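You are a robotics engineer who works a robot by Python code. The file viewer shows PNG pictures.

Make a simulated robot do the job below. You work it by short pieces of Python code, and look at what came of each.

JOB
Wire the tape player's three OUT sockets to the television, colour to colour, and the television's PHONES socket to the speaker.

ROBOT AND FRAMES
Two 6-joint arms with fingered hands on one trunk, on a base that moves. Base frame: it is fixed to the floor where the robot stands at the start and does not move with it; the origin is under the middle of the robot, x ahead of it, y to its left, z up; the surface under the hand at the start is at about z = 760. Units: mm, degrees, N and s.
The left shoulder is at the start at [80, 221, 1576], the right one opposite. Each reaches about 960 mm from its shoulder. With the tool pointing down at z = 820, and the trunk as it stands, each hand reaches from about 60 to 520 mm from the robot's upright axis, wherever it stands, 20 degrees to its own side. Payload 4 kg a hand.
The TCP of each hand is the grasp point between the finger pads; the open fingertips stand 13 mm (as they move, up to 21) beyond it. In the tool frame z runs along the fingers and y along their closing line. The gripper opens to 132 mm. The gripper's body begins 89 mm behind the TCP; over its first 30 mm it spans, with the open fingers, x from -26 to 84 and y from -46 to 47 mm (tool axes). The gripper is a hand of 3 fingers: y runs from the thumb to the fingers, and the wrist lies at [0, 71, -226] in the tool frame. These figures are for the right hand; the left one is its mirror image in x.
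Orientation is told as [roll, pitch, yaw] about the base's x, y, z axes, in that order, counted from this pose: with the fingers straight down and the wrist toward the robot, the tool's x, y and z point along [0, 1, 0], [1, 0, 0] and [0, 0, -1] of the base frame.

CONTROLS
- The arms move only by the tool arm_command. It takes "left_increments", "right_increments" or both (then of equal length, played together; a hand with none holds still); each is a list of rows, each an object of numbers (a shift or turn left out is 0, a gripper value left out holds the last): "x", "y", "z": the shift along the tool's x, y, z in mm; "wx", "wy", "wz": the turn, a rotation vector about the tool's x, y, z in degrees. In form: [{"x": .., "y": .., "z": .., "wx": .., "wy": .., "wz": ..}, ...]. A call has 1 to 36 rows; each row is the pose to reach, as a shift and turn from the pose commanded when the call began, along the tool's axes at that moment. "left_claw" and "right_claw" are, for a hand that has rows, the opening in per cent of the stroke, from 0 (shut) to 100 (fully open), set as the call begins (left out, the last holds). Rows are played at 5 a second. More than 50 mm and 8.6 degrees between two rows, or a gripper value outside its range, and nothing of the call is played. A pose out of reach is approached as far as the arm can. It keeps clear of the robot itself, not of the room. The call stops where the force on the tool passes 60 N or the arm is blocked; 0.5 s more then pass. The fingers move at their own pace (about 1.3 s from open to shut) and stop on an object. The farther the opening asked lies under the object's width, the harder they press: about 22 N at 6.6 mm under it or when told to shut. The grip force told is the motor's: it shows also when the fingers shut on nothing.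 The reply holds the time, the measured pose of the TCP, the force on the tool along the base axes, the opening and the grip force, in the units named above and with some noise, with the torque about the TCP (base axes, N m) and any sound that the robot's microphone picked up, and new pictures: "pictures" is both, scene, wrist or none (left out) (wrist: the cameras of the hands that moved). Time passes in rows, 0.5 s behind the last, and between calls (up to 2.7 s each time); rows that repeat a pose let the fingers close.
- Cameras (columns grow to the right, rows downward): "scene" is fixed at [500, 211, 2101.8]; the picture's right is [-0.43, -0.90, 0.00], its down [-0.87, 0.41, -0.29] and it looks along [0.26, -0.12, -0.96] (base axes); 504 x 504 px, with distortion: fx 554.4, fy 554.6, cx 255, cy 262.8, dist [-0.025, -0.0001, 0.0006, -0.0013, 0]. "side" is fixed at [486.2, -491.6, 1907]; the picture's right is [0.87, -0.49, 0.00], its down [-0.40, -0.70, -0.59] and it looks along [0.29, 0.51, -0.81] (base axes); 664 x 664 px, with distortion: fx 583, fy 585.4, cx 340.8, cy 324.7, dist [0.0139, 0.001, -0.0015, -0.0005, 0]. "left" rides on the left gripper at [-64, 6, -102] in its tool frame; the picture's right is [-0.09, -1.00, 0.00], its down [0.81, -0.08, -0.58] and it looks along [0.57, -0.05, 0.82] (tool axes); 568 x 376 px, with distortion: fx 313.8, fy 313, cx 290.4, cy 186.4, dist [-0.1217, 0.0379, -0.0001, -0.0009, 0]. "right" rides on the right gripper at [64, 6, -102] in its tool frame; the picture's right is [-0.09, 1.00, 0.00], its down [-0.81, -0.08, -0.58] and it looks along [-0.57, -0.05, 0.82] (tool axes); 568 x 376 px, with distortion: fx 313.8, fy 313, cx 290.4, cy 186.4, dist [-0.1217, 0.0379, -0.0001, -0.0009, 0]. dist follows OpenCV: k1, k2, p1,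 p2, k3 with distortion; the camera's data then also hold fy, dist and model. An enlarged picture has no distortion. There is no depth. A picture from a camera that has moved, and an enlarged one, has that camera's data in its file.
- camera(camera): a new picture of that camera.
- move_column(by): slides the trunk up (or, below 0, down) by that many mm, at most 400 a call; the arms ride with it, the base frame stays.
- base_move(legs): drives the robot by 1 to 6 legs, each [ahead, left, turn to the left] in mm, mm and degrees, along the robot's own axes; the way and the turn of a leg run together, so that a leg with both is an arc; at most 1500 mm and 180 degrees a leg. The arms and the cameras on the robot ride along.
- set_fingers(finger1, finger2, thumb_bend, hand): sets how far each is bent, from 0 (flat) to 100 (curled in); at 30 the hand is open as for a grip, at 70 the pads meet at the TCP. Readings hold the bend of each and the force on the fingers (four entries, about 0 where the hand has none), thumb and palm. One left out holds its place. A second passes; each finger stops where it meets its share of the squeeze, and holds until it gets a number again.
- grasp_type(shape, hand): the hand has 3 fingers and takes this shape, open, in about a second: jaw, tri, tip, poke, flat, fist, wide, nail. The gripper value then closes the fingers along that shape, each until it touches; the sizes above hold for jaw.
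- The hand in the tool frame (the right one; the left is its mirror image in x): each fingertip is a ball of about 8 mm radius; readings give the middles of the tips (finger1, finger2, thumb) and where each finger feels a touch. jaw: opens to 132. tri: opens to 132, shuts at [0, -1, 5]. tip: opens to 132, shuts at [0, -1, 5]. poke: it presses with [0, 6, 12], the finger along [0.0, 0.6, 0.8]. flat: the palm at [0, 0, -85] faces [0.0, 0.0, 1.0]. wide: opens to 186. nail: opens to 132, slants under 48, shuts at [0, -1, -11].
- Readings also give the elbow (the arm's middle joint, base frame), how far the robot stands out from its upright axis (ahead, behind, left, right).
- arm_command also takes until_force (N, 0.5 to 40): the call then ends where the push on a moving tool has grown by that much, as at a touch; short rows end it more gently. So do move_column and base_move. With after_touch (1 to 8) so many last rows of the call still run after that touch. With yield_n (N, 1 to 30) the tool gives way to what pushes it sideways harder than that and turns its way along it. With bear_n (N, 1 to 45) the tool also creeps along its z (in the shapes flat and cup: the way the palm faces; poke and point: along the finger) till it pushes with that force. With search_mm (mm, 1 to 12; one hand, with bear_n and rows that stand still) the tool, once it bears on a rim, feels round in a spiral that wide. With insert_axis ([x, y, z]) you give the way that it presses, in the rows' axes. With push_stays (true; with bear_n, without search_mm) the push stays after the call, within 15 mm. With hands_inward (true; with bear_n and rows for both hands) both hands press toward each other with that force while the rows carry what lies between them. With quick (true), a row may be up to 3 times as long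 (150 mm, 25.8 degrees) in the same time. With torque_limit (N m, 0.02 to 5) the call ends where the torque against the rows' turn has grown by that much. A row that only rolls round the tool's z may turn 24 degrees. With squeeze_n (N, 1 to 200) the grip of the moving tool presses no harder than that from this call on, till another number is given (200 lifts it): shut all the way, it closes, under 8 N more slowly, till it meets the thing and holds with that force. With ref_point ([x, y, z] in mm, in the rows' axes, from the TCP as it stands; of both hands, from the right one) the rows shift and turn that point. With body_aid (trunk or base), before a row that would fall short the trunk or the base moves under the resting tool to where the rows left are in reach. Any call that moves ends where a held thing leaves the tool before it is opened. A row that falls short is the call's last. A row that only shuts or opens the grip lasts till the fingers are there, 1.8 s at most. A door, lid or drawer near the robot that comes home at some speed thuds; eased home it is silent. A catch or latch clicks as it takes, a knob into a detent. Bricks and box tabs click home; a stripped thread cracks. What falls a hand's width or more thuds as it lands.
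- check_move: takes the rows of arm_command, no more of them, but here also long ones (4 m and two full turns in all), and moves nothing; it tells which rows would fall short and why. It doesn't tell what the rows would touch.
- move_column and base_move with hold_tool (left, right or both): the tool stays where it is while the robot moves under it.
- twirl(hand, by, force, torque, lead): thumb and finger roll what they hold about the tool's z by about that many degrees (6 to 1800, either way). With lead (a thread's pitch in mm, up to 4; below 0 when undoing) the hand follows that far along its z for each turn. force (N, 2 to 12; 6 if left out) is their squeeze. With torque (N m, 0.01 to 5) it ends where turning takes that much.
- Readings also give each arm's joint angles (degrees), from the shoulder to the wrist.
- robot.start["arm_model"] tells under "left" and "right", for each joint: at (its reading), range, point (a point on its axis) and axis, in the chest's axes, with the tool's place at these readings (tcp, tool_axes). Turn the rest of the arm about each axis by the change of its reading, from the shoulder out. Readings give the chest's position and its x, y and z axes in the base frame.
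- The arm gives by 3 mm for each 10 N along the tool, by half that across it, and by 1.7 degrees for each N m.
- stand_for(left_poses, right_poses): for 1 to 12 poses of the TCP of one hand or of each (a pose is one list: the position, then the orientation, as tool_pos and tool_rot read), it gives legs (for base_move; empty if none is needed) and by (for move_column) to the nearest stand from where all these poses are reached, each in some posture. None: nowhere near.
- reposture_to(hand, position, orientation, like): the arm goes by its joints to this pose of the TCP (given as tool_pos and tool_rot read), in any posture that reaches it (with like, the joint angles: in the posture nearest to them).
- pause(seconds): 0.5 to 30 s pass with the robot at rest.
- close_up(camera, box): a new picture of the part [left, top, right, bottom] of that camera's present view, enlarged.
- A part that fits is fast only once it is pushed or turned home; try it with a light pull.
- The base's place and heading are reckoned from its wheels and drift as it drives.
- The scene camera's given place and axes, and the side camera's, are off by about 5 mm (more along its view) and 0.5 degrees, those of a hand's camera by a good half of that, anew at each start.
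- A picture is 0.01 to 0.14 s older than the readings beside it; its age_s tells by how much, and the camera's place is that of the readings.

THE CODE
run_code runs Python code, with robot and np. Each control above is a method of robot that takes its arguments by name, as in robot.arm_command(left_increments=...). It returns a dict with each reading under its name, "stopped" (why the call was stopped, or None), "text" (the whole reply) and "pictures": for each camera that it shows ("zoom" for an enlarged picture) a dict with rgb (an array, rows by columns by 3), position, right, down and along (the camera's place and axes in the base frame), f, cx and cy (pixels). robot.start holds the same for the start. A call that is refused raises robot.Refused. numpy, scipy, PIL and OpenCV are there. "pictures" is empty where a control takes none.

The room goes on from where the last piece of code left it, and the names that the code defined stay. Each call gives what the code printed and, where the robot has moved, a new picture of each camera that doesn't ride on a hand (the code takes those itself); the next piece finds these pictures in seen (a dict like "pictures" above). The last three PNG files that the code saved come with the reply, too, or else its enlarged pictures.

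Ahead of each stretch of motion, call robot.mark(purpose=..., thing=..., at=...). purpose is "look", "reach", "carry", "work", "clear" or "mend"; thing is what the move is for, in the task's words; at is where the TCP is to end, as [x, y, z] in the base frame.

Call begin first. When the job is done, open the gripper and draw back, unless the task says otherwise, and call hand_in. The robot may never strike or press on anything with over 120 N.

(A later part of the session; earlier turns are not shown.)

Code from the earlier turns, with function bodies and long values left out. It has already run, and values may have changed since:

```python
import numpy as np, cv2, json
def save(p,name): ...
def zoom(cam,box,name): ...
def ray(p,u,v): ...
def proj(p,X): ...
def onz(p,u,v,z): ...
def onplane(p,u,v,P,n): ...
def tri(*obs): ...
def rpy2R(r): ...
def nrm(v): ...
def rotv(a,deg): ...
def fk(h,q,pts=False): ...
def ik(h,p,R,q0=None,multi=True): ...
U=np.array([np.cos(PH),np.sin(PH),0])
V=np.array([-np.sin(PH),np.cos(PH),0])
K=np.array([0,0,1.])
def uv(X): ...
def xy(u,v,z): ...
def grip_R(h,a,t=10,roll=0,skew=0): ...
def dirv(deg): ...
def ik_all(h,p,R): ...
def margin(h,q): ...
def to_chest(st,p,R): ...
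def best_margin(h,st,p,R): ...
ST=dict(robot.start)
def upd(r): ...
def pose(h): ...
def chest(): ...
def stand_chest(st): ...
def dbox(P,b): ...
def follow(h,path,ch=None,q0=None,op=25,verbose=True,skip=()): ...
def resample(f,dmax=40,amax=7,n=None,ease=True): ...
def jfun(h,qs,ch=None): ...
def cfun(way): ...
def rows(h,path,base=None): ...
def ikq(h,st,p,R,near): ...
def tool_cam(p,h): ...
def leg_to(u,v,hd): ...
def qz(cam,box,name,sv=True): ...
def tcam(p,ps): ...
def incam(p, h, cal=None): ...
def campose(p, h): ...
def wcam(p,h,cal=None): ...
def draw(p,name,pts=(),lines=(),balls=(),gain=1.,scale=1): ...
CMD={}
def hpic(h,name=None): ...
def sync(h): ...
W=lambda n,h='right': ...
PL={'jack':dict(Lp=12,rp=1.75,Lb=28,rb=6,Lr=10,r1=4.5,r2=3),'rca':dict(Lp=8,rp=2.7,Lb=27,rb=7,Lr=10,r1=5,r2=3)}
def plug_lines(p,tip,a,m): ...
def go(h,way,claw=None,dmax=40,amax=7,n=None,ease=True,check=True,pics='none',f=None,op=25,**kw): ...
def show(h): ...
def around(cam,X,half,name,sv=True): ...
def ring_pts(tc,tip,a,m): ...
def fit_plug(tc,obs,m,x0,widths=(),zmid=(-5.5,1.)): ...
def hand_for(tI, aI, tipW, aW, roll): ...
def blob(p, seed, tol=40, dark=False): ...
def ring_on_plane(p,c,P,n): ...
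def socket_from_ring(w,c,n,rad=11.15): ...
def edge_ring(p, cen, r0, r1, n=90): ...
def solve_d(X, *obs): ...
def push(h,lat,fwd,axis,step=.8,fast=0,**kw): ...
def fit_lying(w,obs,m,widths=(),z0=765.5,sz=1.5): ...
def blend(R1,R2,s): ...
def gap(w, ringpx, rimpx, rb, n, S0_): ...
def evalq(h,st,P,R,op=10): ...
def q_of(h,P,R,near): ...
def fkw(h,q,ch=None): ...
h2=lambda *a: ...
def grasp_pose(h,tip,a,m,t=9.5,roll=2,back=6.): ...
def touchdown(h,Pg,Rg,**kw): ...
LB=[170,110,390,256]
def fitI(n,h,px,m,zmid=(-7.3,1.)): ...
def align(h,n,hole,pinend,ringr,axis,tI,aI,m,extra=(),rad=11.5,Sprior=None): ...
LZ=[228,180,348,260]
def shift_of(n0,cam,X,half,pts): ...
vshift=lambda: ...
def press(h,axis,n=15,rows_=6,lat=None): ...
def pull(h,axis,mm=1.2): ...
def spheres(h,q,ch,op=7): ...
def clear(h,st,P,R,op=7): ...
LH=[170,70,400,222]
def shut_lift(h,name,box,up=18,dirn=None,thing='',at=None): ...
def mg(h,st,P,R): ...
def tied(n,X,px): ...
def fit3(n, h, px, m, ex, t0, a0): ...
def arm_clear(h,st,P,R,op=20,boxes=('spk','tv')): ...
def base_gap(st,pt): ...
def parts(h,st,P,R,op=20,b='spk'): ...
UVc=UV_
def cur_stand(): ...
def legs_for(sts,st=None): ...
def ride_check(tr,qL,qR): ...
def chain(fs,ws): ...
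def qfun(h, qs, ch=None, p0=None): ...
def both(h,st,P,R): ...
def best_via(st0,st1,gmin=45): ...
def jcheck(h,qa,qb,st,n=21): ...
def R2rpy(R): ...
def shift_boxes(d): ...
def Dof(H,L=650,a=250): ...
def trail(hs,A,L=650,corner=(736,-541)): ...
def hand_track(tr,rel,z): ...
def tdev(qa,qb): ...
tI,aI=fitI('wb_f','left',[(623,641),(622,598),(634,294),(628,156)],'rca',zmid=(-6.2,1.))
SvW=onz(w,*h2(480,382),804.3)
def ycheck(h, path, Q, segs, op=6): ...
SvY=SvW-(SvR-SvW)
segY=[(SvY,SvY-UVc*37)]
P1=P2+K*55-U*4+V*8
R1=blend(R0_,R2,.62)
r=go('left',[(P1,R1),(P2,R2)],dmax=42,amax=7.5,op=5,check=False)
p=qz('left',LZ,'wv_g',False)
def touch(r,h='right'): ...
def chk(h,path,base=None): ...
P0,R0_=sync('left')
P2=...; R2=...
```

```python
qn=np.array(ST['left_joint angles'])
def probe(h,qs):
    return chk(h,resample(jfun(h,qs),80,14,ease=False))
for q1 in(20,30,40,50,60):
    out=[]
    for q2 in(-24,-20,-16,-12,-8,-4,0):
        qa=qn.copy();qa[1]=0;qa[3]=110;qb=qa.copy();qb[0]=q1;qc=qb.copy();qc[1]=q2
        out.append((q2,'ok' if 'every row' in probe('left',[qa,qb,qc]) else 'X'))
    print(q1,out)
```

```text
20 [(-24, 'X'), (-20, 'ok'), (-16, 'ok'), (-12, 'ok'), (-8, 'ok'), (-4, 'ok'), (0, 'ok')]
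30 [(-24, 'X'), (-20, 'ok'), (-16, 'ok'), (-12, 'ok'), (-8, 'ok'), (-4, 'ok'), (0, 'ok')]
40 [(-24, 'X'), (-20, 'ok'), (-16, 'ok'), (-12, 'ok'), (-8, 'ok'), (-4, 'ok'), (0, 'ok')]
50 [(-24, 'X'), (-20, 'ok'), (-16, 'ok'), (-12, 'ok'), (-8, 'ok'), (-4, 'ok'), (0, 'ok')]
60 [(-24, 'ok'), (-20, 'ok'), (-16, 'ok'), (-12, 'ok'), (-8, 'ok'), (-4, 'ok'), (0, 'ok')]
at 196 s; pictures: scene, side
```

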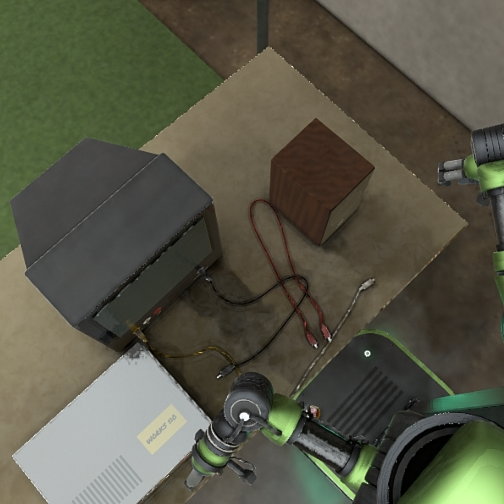

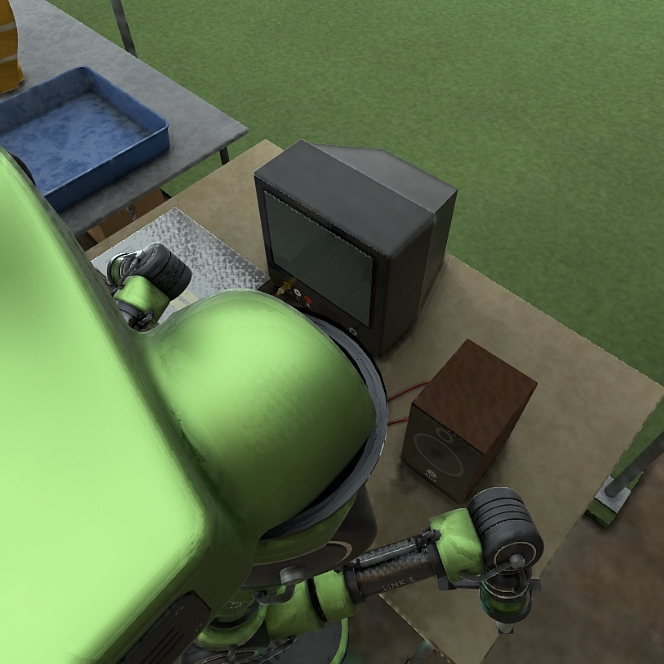

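```python
P0,R0_=sync('left');P2,R2=hand_for(tI,aI,SvW-UVc*10+K*1,UVc,-24)
qe=q_of('left',P2,R2,qn);qm=q_of('left',P2+K*40-U*4+V*7,R2,qe);qa=qn+(qm-qn)*.3;qa[1]=-19.5
fq=qfun('left',[qn,qa,qm],p0=(P0,R0_));f=chain([fq,cfun([fq(1.),(P2,R2)])],[4,1])
path=resample(f,42,7.5);Q=follow('left',path,op=5);print([uv(p[0]).round().tolist() for p in path]);c=chk('left',path);print(c,ycheck('left',path,Q,segY))
if 'every row' in c:
    r=go('left',[],f=f,dmax=42,amax=7.5,op=5,check=False)
    p=qz('left',LB,'wv_a',False);draw(incam(p,'left'),'o.png',gain=1.2,scale=2)
    p=qz('left',LZ,'wv_g',False);draw(p,'o2.png',gain=1.2,scale=2)
    around('scene',SvW-UVc*22,16,'c_g')
```

```text
left 9 rows; joint margin 24 at row 0 min|q6| 64 end [  51.  -10.   88.   -8.  -64. -144.] {'vcr:tip': (18, 8), 'vcr:finger': (19, 8), 'table:tip': (40, 8), 'table:finger': (40, 8)}
[[560.0, 146.0, 975.0], [569.0, 150.0, 950.0], [572.0, 153.0, 926.0], [572.0, 157.0, 903.0], [570.0, 161.0, 881.0], [566.0, 164.0, 859.0], [561.0, 165.0, 839.0], [564.0, 161.0, 813.0], [565.0, 159.0, 800.0]]
left hand would fall short: row 1, 2, 3, 4, 5, 6, 7, 8, 9 (row 1: the arm would meet the robot's body; short by 15.0 mm and 4.0 degrees; another posture of the arm reaches the last pose; with body_aid the robot looks for a place from which the rows are in reac [(np.float64(10.4), 8, 'tip')]
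at 196 s; pictures: scene, side
```

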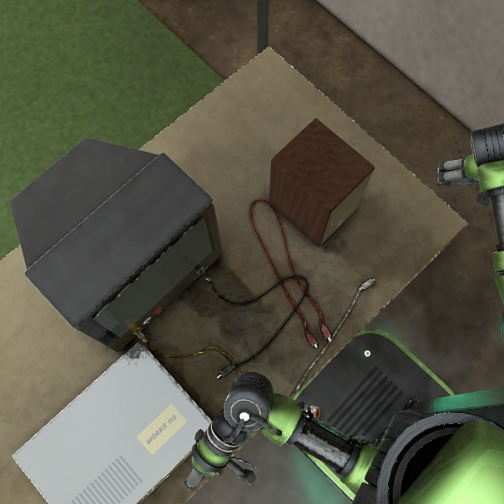

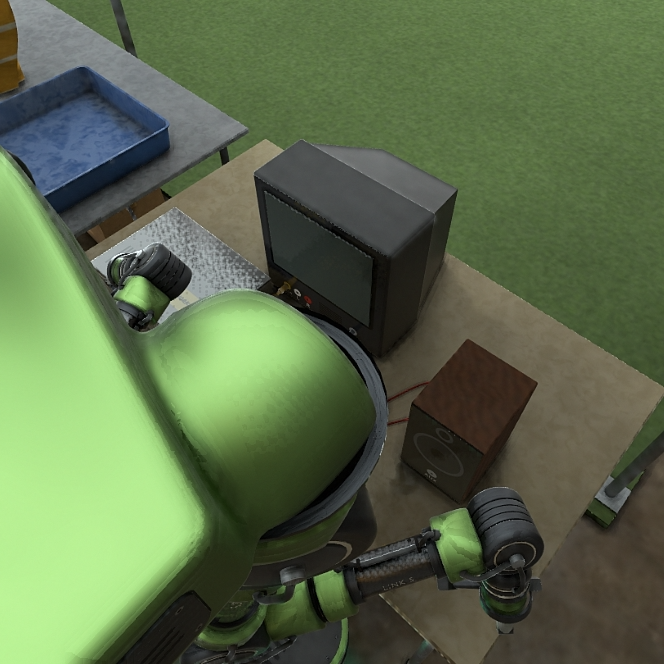

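```python
qa=qn+(qm-qn)*.12;qa[0]=qn[0];qa[1]=-20.5;qa[3]=118;qb=qn+(qm-qn)*.5;qb[1]=-16.5
fq=qfun('left',[qn,qa,qb,qm],p0=(P0,R0_));f=chain([fq,cfun([fq(1.),(P2,R2)])],[4,1])
path=resample(f,42,7.5);Q=follow('left',path,op=5);print([uv(p[0]).round().tolist() for p in path],Q[:,:2].round().tolist());c=chk('left',path);print(c,ycheck('left',path,Q,segY))
if 'every row' in c:
    r=go('left',[],f=f,dmax=42,amax=7.5,op=5,check=False)
    p=qz('left',LB,'wv_a',False);draw(incam(p,'left'),'o.png',gain=1.2,scale=2)
    p=qz('left',LZ,'wv_g',False);draw(p,'o2.png',gain=1.2,scale=2)
    around('scene',SvW-UVc*22,16,'c_g')
```

```text
left 9 rows; joint margin 25 at row 0 min|q6| 64 end [  51.  -10.   88.   -8.  -64. -144.] {'vcr:tip': (18, 8), 'vcr:finger': (19, 8), 'table:tip': (40, 8), 'table:finger': (40, 8)}
[[570.0, 142.0, 974.0], [593.0, 132.0, 949.0], [586.0, 140.0, 927.0], [572.0, 154.0, 909.0], [567.0, 160.0, 887.0], [563.0, 164.0, 864.0], [561.0, 165.0, 841.0], [564.0, 161.0, 814.0], [565.0, 159.0, 800.0]] [[15.0, -23.0], [16.0, -19.0], [23.0, -18.0], [32.0, -16.0], [39.0, -15.0], [46.0, -13.0], [52.0, -11.0], [51.0, -10.0], [51.0, -10.0]]
every row is in reach [(np.float64(10.4), 8, 'tip')]
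left uv [563.92 161.15 818.  ] rpy [2.2, -24.1, -76.6] F [ 0.15 -0.16  0.5 ] M [-0.   -0.03 -0.02] open 0.0 grip 21.4 q [51.5, -10.6, 0.0, 91.9, -7.4, -66.9, -145.2]
   tips [[-11.5, 2.5, -13.6], [12.5, 1.8, -12.9], [-0.1, -0.8, -17.9]] ff [0.0, 0.0, 0.0, 0.1, 0.0, 0.0] stopped stopped in row 9 (left hand): the held thing left the tool; the commanded pose is now the measured one
   []
at 198 s; pictures: scene, side, o.png, o2.png, c_g.png
```

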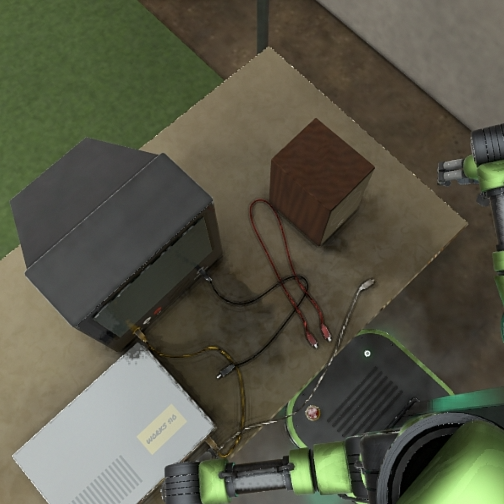

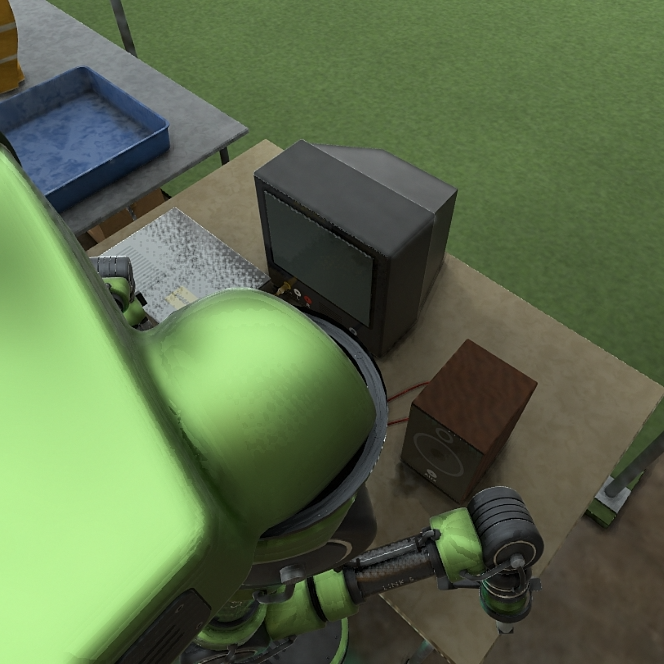

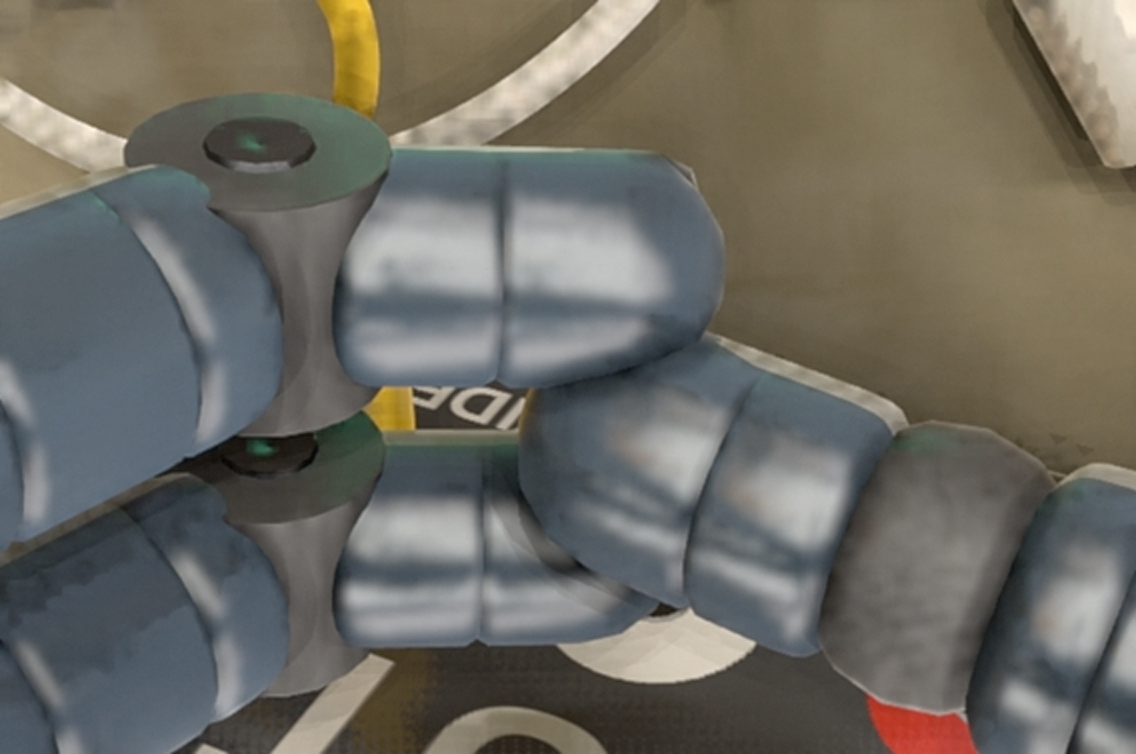

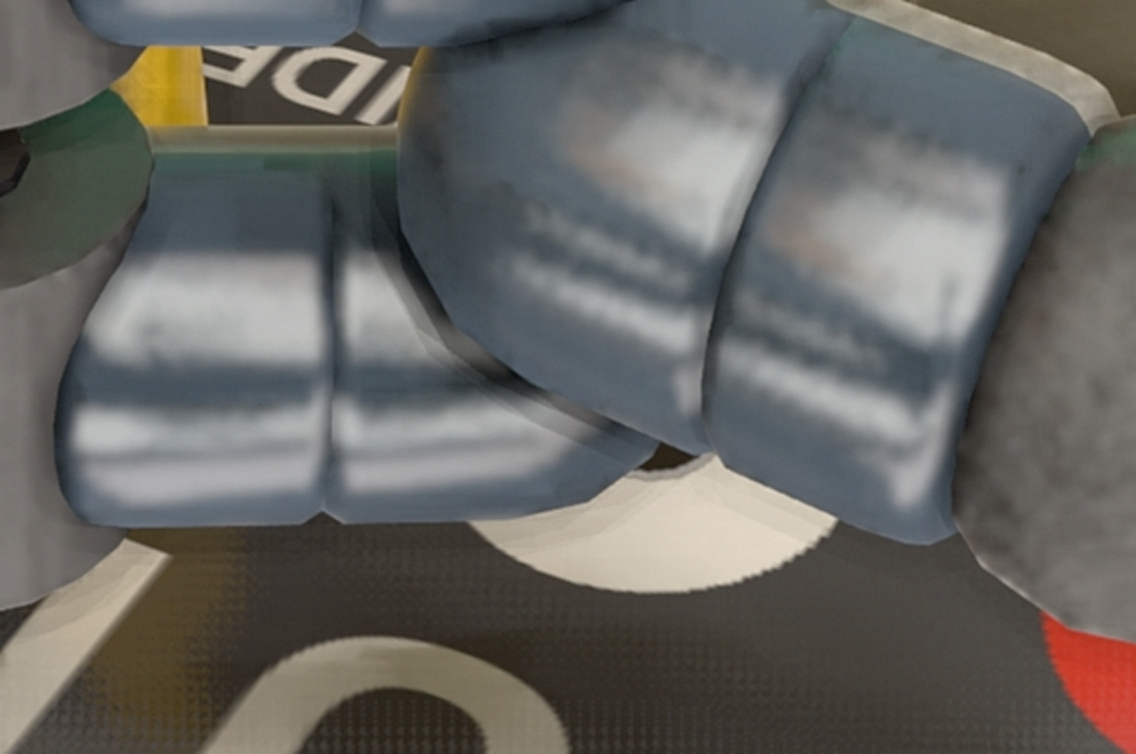

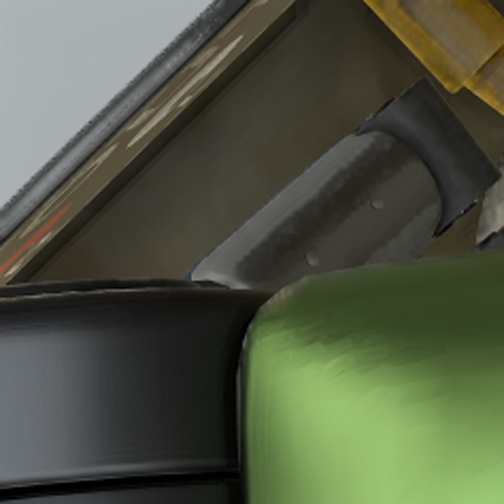

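```python
p=hpic('left','lw2');draw(p,'o.png',gain=1.1,scale=2)
qz('scene',[190,260,410,480],'c_a')
p=qz('left',[260,0,520,172],'lw3',False);draw(p,'o2.png',gain=1.1,scale=2)
```

```text
at 198 s; pictures: o.png, c_a.png, o2.png
```

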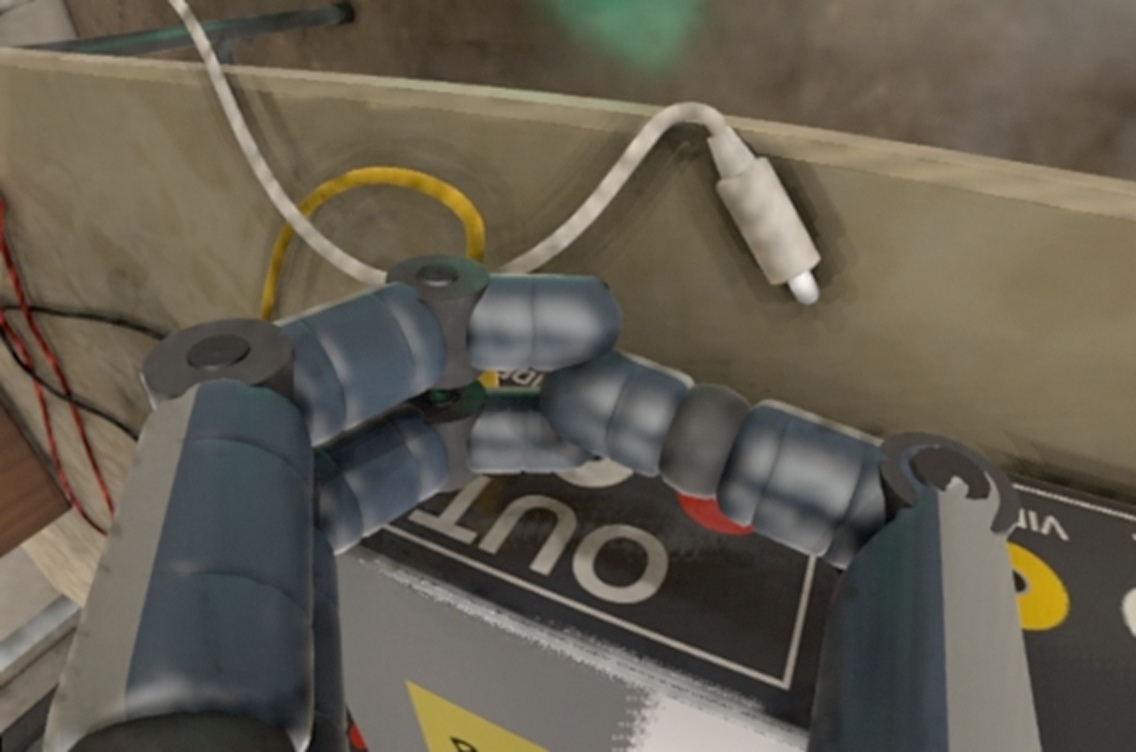

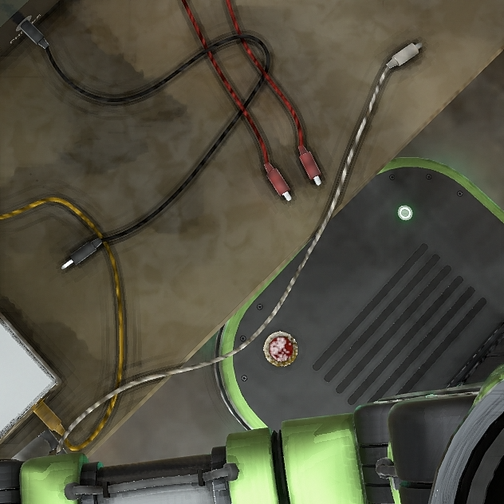

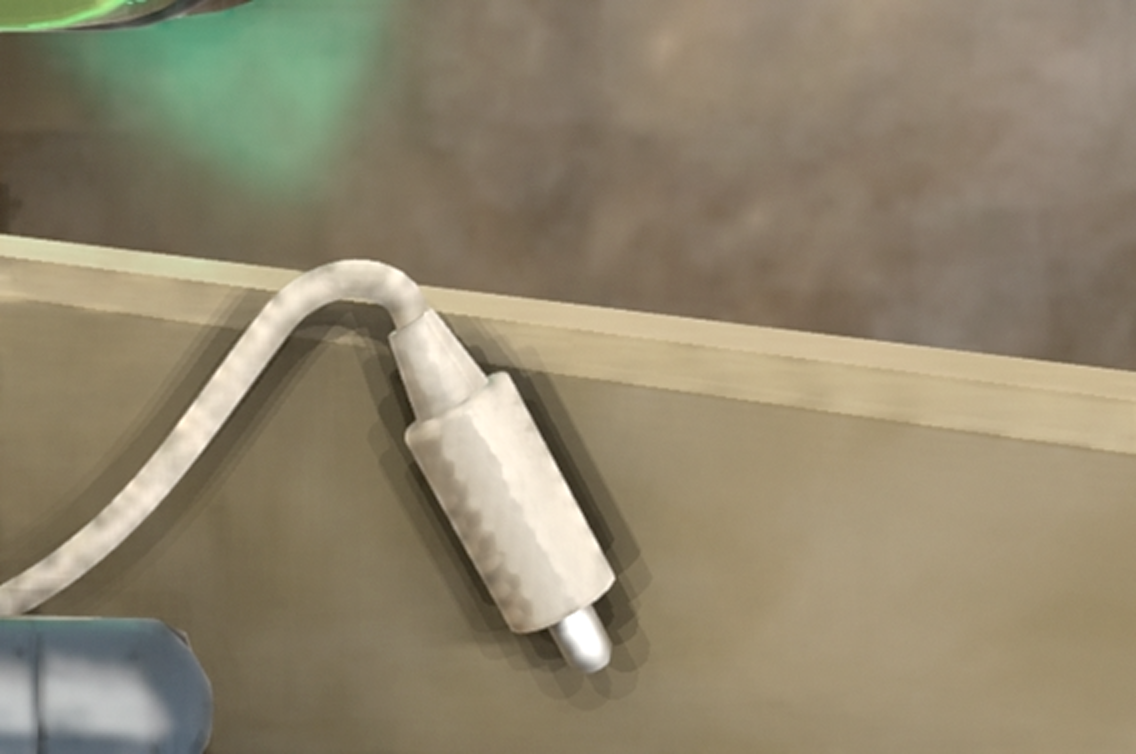

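```python
w=W('lw3','left');tB,aB2=fit_lying(w,[h2(596,672),h2(572,615),h2(452,411),h2(412,325)],PL['rca'],z0=766.3,sz=.7)
print('edge',uv(onz(w,*h2(430,286),760)),uv(onz(w,*h2(1136,372),760)))
Pg,Rg=grasp_pose('left',tB,aB2,PL['rca'],9.5,2.5,6.0);print('TCP',uv(Pg))
for q in[(410,300),(360,280),(300,300),(250,360),(190,440),(110,525),(10,600)]:
    X=onz(w,*h2(*q),763);print(uv(X).round(),'in tool',(Rg.T@(X-Pg)).round())
pp=[(Pg,Rg)];QQ=follow('left',pp,op=20);print(QQ.round(),ycheck('left',pp,QQ,segY,20))
print([uv(Pg+Rg@np.array(x)).round() for x in([-12,18,-11],[12,18,-11],[0,-18,-12])])
```

```text
tip [572.52 200.81 766.7 ] dir 36.0 res [ 0.7 -0.3 -1.7 -0.5  1.2 -0.5 -0.2  1.2  0.6]
edge [531.52 173.48 760.  ] [534.31 243.08 760.  ]
TCP [551.86 184.47 759.  ]
[533. 172. 763.] in tool [-22.  -1.  -8.]
[531. 166. 763.] in tool [-27.   3.  -8.]
[534. 159. 763.] in tool [-29.  10.  -8.]
[541. 153. 763.] in tool [-26.  19.  -8.]
[552. 145. 763.] in tool [-22.  32.  -6.]
[565. 133. 763.] in tool [-19.  50.  -5.]
[580. 116. 763.] in tool [-17.  72.  -4.]
  left 1 rows; joint margin 52 at row 0 min|q6| 63 end [ 40. -14.  83. -42. -63. -73.] {'vcr:tip': (14, 0), 'vcr:finger': (5, 0), 'table:tip': (0, 0), 'table:finger': (7, 0)}
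[[ 40. -14.   0.  83. -42. -63. -73.]] [(np.float64(-13.6), 0, 'finger')]
[array([551., 162., 769.]), array([570., 176., 773.]), array([539., 198., 770.])]
at 198 s; pictures: none, as the robot has not moved
```

```python
def hand_sph(h,P,R,op):
    S=[];y0=op/2+8
    def seg(a,b,r,n,k):
        for t in np.linspace(0,1,n): S.append((*(P+R@(np.array(a)+(np.array(b)-np.array(a))*t)),r,k))
    for k,(x,sg,z0,d,pp) in enumerate(((12,1,-11,(21,-19),(41,-44)),(-12,1,-11,(21,-19),(41,-44)),(0,-1,-12,(20,-23),(44,-46)))):
        seg((x,sg*y0,z0),(x,sg*(y0+d[0]),d[1]),8.3,5,k);seg((x,sg*(y0+d[0]),d[1]),(x,sg*(y0/2+5+pp[0]),pp[1]),10,7,3+k);seg((x,sg*(y0/2+5+pp[0]),pp[1]),(x,sg*34,-90),11,7,3+k)
    return np.array(S)
def cap_gap(S,a,b,r):
    d=b-a;t=np.clip((S[:,:3]-a)@d/(d@d),0,1);return (np.linalg.norm(S[:,:3]-a-np.outer(t,d),axis=1)-S[:,3]-r).min()
def plug_gap(S,tip,a,m='rca'):
    M=PL[m];f_=tip-a*M['Lp'];e=f_-a*M['Lb'];return min(cap_gap(S,f_-a*2,e+a*2,M['rb']),cap_gap(S,e,e-a*M['Lr'],3.8),cap_gap(S,tip-a*2.5,f_,M['rp']))
cordW=np.array([onz(w,*h2(*q),763) for q in[(410,300),(360,280),(300,300),(250,360),(190,440),(110,525),(10,600)]])
tipY=SvY+UVc*9.3
res=[]
for th in(15,22,29,36):
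 for roll in(8,11,14,17):
  for t in(6,10,14):
   for axo in(-3,0,4,8):
    for lat in(0,2,4):
        a_=dirv(th);R=grip_R('left',a_,t,-roll);P=tB-aB2*26+aB2*axo+np.cross(K,a_)*lat+R@np.array([0,0,11.]);S=hand_sph('left',P,R,20);dz=760.5-(S[:,2]-S[:,3]).min();S[:,2]+=dz;P=P+K*dz
        gp=plug_gap(S,tB,aB2);gy=plug_gap(S,tipY,UVc);gv=(604.5-uv(S[:,:3])[:,0]-S[:,3])[S[:,2]<866].min();gc=min(cap_gap(S,cordW[i],cordW[i+1],2.3) for i in range(6))
        hf=S[S[:,4]==1][0,2]-760
        if gp>1.2 and gc>.5: res.append((round(min(gy,gv),1),th,roll,t,axo,lat,'plug %.1f yel %.1f vcr %.1f cord %.1f finger h %.1f'%(gp,gy,gv,gc,hf)))
res.sort(key=lambda r:-r[0])
for rl in(8,11,14,17):
    for r_ in [r_ for r_ in res if r_[2]==rl][:4]: print(r_)
```

```text
(np.float64(0.4), 22, 8, 14, -3, 2, 'plug 1.2 yel 0.4 vcr 23.2 cord 2.0 finger h 10.0')
(np.float64(0.2), 22, 8, 6, -3, 2, 'plug 1.4 yel 0.2 vcr 18.7 cord 3.2 finger h 11.6')
(np.float64(0.2), 22, 8, 10, -3, 2, 'plug 1.3 yel 0.2 vcr 20.9 cord 2.6 finger h 10.8')
(np.float64(-0.7), 22, 8, 14, 0, 0, 'plug 1.9 yel -0.7 vcr 20.0 cord 3.2 finger h 10.0')
(np.float64(4.1), 22, 11, 14, -3, 2, 'plug 1.8 yel 4.1 vcr 23.6 cord 3.5 finger h 11.9')
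(np.float64(3.8), 22, 11, 10, -3, 2, 'plug 1.9 yel 3.8 vcr 21.8 cord 4.0 finger h 12.7')
(np.float64(3.2), 15, 11, 14, 0, 0, 'plug 1.4 yel 3.2 vcr 24.2 cord 3.9 finger h 11.9')
(np.float64(3.1), 22, 11, 6, -3, 2, 'plug 2.1 yel 3.1 vcr 19.5 cord 4.5 finger h 13.5')
(np.float64(7.9), 22, 14, 6, -3, 4, 'plug 1.5 yel 7.9 vcr 21.2 cord 6.4 finger h 15.3')
(np.float64(7.2), 22, 14, 14, -3, 2, 'plug 2.6 yel 7.2 vcr 24.0 cord 4.8 finger h 13.8')
(np.float64(6.7), 15, 14, 6, -3, 2, 'plug 1.4 yel 6.7 vcr 25.1 cord 5.2 finger h 15.3')
(np.float64(6.7), 22, 14, 10, -3, 2, 'plug 2.8 yel 6.7 vcr 22.7 cord 5.3 finger h 14.5')
(np.float64(11.3), 15, 17, 6, -3, 4, 'plug 1.3 yel 11.3 vcr 26.2 cord 6.4 finger h 17.2')
(np.float64(11.1), 15, 17, 14, 0, 2, 'plug 1.2 yel 11.1 vcr 25.3 cord 7.4 finger h 15.6')
(np.float64(10.8), 22, 17, 14, -3, 4, 'plug 1.8 yel 10.8 vcr 25.1 cord 6.8 finger h 15.6')
(np.float64(10.6), 15, 17, 10, 0, 2, 'plug 1.5 yel 10.6 vcr 24.6 cord 7.7 finger h 16.4')
at 198 s; pictures: none, as the robot has not moved
```

```python
def sweep_start(tB,aB2,th=22,roll=12,t=11,axo=-3,lat=2):
    a_=dirv(th);R=grip_R('left',a_,t,-roll);P=tB-aB2*26+aB2*axo+np.cross(K,a_)*lat+R@np.array([0,0,11.]);S=hand_sph('left',P,R,20);P=P+K*(760.5-(S[:,2]-S[:,3]).min());return P,R
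Ps,Rs=sweep_start(tB,aB2);print(uv(Ps))
P0,R0_=sync('left');way=[(Ps+K*42+V*3,blend(R0_,Rs,.7)),(Ps+K*24+V*4,Rs)]
path=resample(cfun([(P0,R0_)]+way),18,6)
print([round(plug_gap(hand_sph('left',*p,20),tipY,UVc),1) for p in path],chk('left',path));Q=follow('left',path,op=20)
```

```text
[551.11 184.31 761.02]
[np.float64(25.2), np.float64(29.7), np.float64(30.3), np.float64(29.4), np.float64(27.2), np.float64(21.0), np.float64(16.4), np.float64(14.3)] every row is in reach
  left 8 rows; joint margin 29 at row 0 min|q6| 54 end [  53.  -16.   90.  -24.  -54. -105.] {'vcr:tip': (22, 0), 'vcr:finger': (21, 7), 'table:tip': (26, 7), 'table:finger': (31, 7)}
at 198 s; pictures: scene, side
```

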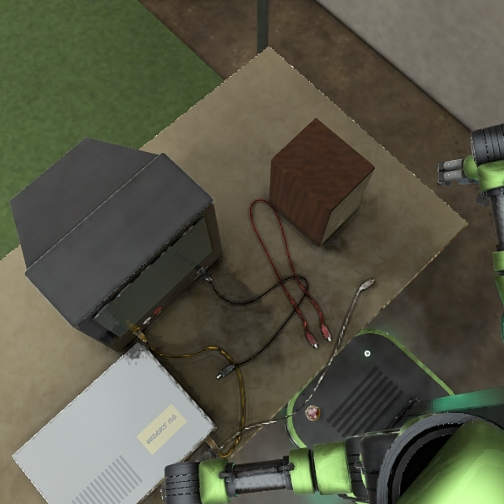

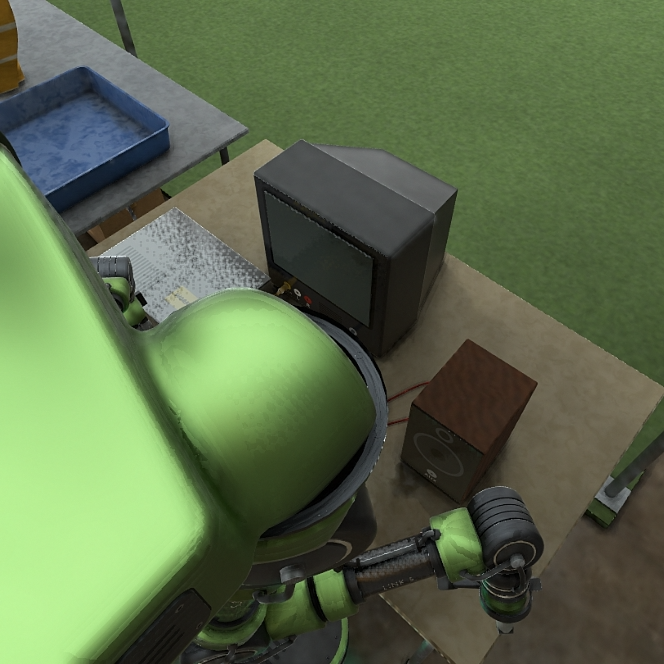

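```python
robot.mark(purpose='mend',thing='white plug that slipped onto the table',at=[float(x) for x in Ps])
r=go('left',way,claw=15,dmax=18,amax=6,check=False)
p=qz('left',LH,'wb_h2',False);draw(p,'o.png',gain=1.1,scale=2)
p=hpic('left','lw4');draw(p,'o2.png',gain=1.1,scale=2)
```

```text
left uv [551.84 187.89 785.2 ] rpy [11.1, -11.9, -48.2] F [-0.15  0.16  0.  ] M [-0.03  0.   -0.01] open 19.0 grip 0.0 q [52.8, -16.8, 0.0, 90.9, -24.1, -53.5, -105.1]
   tips [[-12.6, 17.5, -10.5], [11.6, 17.9, -10.8], [0.5, -19.0, -11.6]] ff [0.0, 0.0, 0.0, 0.1, 0.0, 0.1] stopped 
   []
at 200 s; pictures: scene, side, o.png, o2.png
```

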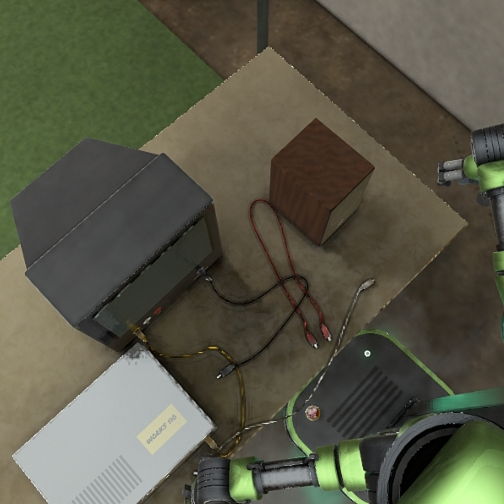

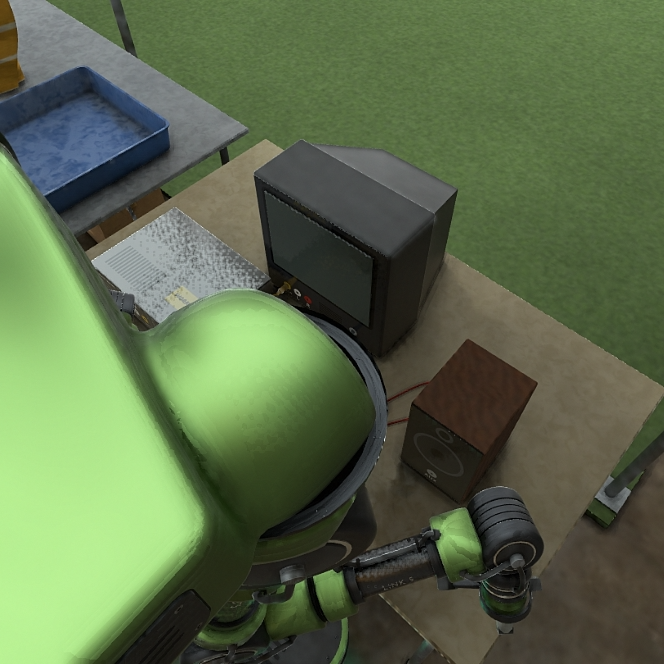

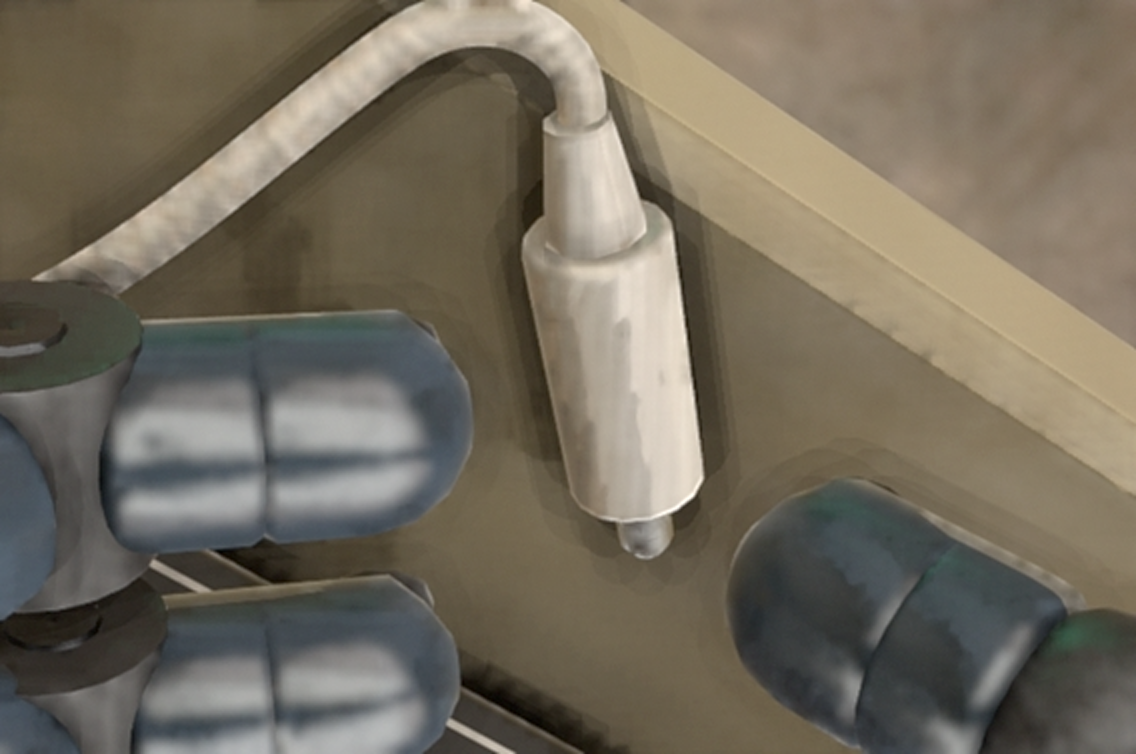

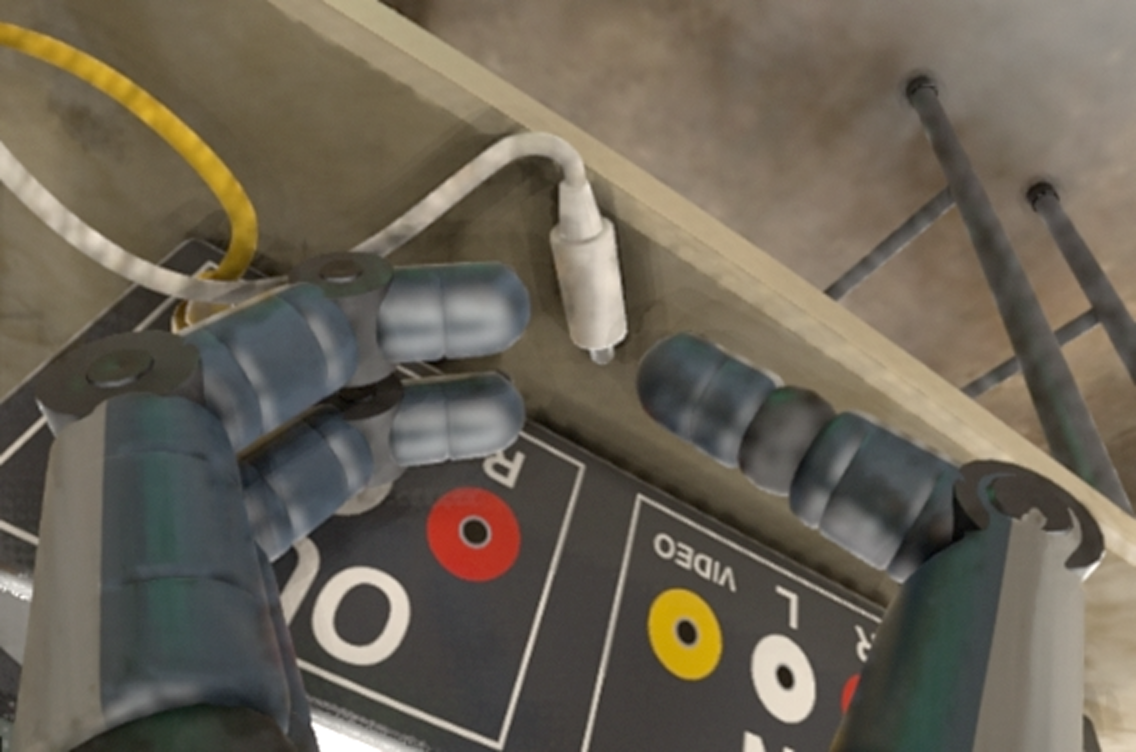

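```python
w4=W('lw4','left');w2=W('lw2','left')
tB,aB2=fit_lying(W('wb_h2','left'),[h2(646,559),h2(640,522),h2(596,258),h2(577,132)],PL['rca'],z0=766.3,sz=.7)
def dens(pl,n=40):
    pl=np.array(pl,float);t=np.linspace(0,len(pl)-1,n*len(pl));return np.stack([np.interp(t,np.arange(len(pl)),pl[:,k]) for k in(0,1)],1)
c2=dens([(715,122),(690,111),(665,120),(640,145),(600,200),(560,238),(510,268),(440,283),(380,277),(330,250),(280,200),(235,115)])
cordW=[]
for q in[(570,160),(545,143),(500,155),(450,192),(400,228),(360,252),(250,292),(200,290),(150,278),(100,255),(50,213)]:
    o,d=ray(w4,*h2(*q));zs=np.arange(760,830,.25);X=o+np.outer((zs-o[2])/d[2],d);pp=(proj(w2,X)+.5)*2-.5;e=np.linalg.norm(pp[:,None]-c2[None],axis=2).min(1);i=e.argmin();cordW.append(X[i]);print(q,uv(X[i]).round(1),round(e[i],1),'ok range',zs[e<e[i]+2].min(),zs[e<e[i]+2].max())
cordW=np.array(cordW)
print('yellow rear',tri((w4,*h2(222,274)),(W('wv_a','left'),*h2(356,120)))[0].round(), uv(tri((w4,*h2(473,530)),(W('lv1','left'),*h2(696,392)))[0]))
Ps,Rs=sweep_start(tB,aB2);S=hand_sph('left',Ps,Rs,20)
print(uv(Ps),[round(cap_gap(S,cordW[i],cordW[i+1],2.3),1) for i in range(len(cordW)-1)],plug_gap(S,tB,aB2),plug_gap(S,tipY,UVc))
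```

```text
tip [571.81 199.33 767.7 ] dir 35.8 res [ 0.1 -0.6 -0.2 -2.1  0.3 -0.1 -0.   1.9  2. ]
(570, 160) [531.8 169.2 763.5] 0.2 ok range 761.75 765.5
(545, 143) [531.4 163.4 763.5] 0.2 ok range 762.5 764.75
(500, 155) [536. 157. 768.] 0.3 ok range 766.75 769.0
(450, 192) [544.1 152.1 775.2] 0.3 ok range 774.25 776.5
(400, 228) [551.7 147.1 782.8] 0.3 ok range 781.75 783.75
(360, 252) [556.6 142.8 788.8] 0.1 ok range 788.0 789.5
(250, 292) [560.3 131.4 806.2] 0.6 ok range 805.75 807.0
(200, 290) [562.1 124.1 809.5] 0.4 ok range 809.0 810.25
(150, 278) [561.8 116.7 812.2] 0.4 ok range 811.75 813.0
(100, 255) [562.6 107.5 812.2] 0.6 ok range 811.5 813.0
(50, 213) [561.   97.2 810.5] 0.6 ok range 809.5 811.5
yellow rear [482. 311. 805.] [604.54 191.95 806.  ]
[550.32 182.93 761.02] [np.float64(4.8), np.float64(0.2), np.float64(-5.8), np.float64(-8.1), np.float64(-8.3), np.float64(-4.6), np.float64(0.1), np.float64(3.3), np.float64(7.9), np.float64(16.1)] 1.799480698021573 4.4159316765595165
at 200 s; pictures: none, as the robot has not moved
```

```python
tB[2]=766.3+.6
res=[]
for th in(22,26,30,34,38,42):
 for roll in(10,12,14,16):
  for t in(4,8,12):
   for axo in(0,3,6,9):
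    for lat in(0,1.5,3):
        P,R=sweep_start(tB,aB2,th,roll,t,axo,lat);S=hand_sph('left',P,R,20)
        gp=plug_gap(S,tB,aB2);gy=plug_gap(S,tipY,UVc);gv=(604.5-uv(S[:,:3])[:,0]-S[:,3])[S[:,2]<866].min();gc=min(cap_gap(S,cordW[i],cordW[i+1],2.3) for i in range(10))
        hf=S[S[:,4]==1][0,2]-760
        if gp>1.3 and min(gy,gv)>2.5 and hf<14.8: res.append((round(gc,1),th,roll,t,axo,lat,'plug %.1f yel %.1f vcr %.1f finger h %.1f'%(gp,gy,gv,hf)))
res.sort(key=lambda r:-r[0])
for r_ in res[:14]: print(r_)
```

```text
(np.float64(6.1), 42, 14, 12, 9, 1.5, 'plug 4.4 yel 2.5 vcr 2.8 finger h 14.1')
(np.float64(6.0), 42, 14, 12, 9, 3, 'plug 3.0 yel 3.7 vcr 3.8 finger h 14.1')
(np.float64(4.1), 38, 12, 8, 9, 3, 'plug 2.0 yel 2.8 vcr 2.9 finger h 13.7')
(np.float64(3.5), 38, 14, 12, 9, 1.5, 'plug 3.7 yel 2.5 vcr 4.9 finger h 14.1')
(np.float64(3.5), 38, 14, 12, 9, 3, 'plug 2.3 yel 3.8 vcr 5.8 finger h 14.1')
(np.float64(3.0), 42, 14, 12, 6, 3, 'plug 3.0 yel 2.9 vcr 6.2 finger h 14.1')
(np.float64(2.6), 34, 12, 4, 9, 3, 'plug 1.5 yel 4.2 vcr 3.0 finger h 14.5')
(np.float64(2.0), 38, 12, 4, 6, 3, 'plug 2.2 yel 3.4 vcr 3.3 finger h 14.5')
(np.float64(1.5), 42, 12, 4, 3, 3, 'plug 1.4 yel 2.8 vcr 3.9 finger h 14.5')
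(np.float64(1.2), 34, 14, 12, 9, 3, 'plug 1.6 yel 4.2 vcr 8.0 finger h 14.1')
(np.float64(1.0), 34, 14, 12, 9, 1.5, 'plug 2.9 yel 3.2 vcr 7.1 finger h 14.1')
(np.float64(0.6), 38, 14, 12, 6, 3, 'plug 2.3 yel 3.4 vcr 8.2 finger h 14.1')
(np.float64(0.1), 42, 14, 12, 3, 3, 'plug 2.8 yel 2.5 vcr 8.7 finger h 14.1')
(np.float64(0.0), 30, 12, 4, 9, 1.5, 'plug 2.0 yel 3.4 vcr 4.5 finger h 14.5')
at 200 s; pictures: none, as the robot has not moved
```

```python
Ps,Rs=sweep_start(tB,aB2,32,13,10,9,2.2);S=hand_sph('left',Ps,Rs,20)
print(uv(Ps),plug_gap(S,tB,aB2),plug_gap(S,tipY,UVc),min(cap_gap(S,cordW[i],cordW[i+1],2.3) for i in range(10)),(604.5-uv(S[:,:3])[:,0]-S[:,3])[S[:,2]<866].min())
base=sync('left');zs=[782,779,775,771,767.5,765,762.5,760,757.5,755]
path=[(np.r_[base[0][:2]+(Ps-base[0])[:2]*min(1,(i+1)/3),z_],blend(base[1],Rs,min(1,(i+1)/3))) for i,z_ in enumerate(zs)]
print([(round(plug_gap(hand_sph('left',*p,20),tipY,UVc),1),round(plug_gap(hand_sph('left',*p,20),tB,aB2),1)) for p in path])
r=upd(robot.arm_command(left_increments=rows('left',path,base),until_force=2));show('left');touch(r,'left')
p=qz('left',LH,'wb_d2',False);draw(p,'o.png',gain=1.1,scale=2)
```

```text
[559.76 190.2  761.33] 1.7522054662725033 3.1712041520761014 0.1666193774814415 7.209237908086038
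[(np.float64(11.2), np.float64(14.9)), (np.float64(9.5), np.float64(13.1)), (np.float64(8.9), np.float64(10.5)), (np.float64(7.5), np.float64(7.6)), (np.float64(6.1), np.float64(5.2)), (np.float64(5.3), np.float64(3.6)), (np.float64(3.8), np.float64(2.3)), (np.float64(2.5), np.float64(1.2)), (np.float64(1.5), np.float64(0.5)), (np.float64(0.7), np.float64(0.2))]
left uv [558.45 189.96 763.  ] rpy [10.0, -12.8, -38.0] F [ 0.44 -0.26  0.6 ] M [ 0.03 -0.   -0.01] open 20.3 grip 0.0 q [50.5, -13.8, 0.0, 84.7, -27.9, -57.0, -91.4]
   tips [[-12.6, 17.5, -10.5], [11.6, 17.9, -10.8], [0.5, -19.0, -11.6]] ff [0.0, 0.1, 0.0, 0.1, 0.5, 0.1] stopped stopped in row 9 (left hand): the force on the tool changed by as much as was asked; the commanded pose now lies on the row's line, as far along as th
   ['left_touch: [-, -, [-4.9, -17.1, -1.4]]']
at 202 s; pictures: scene, side, o.png
```

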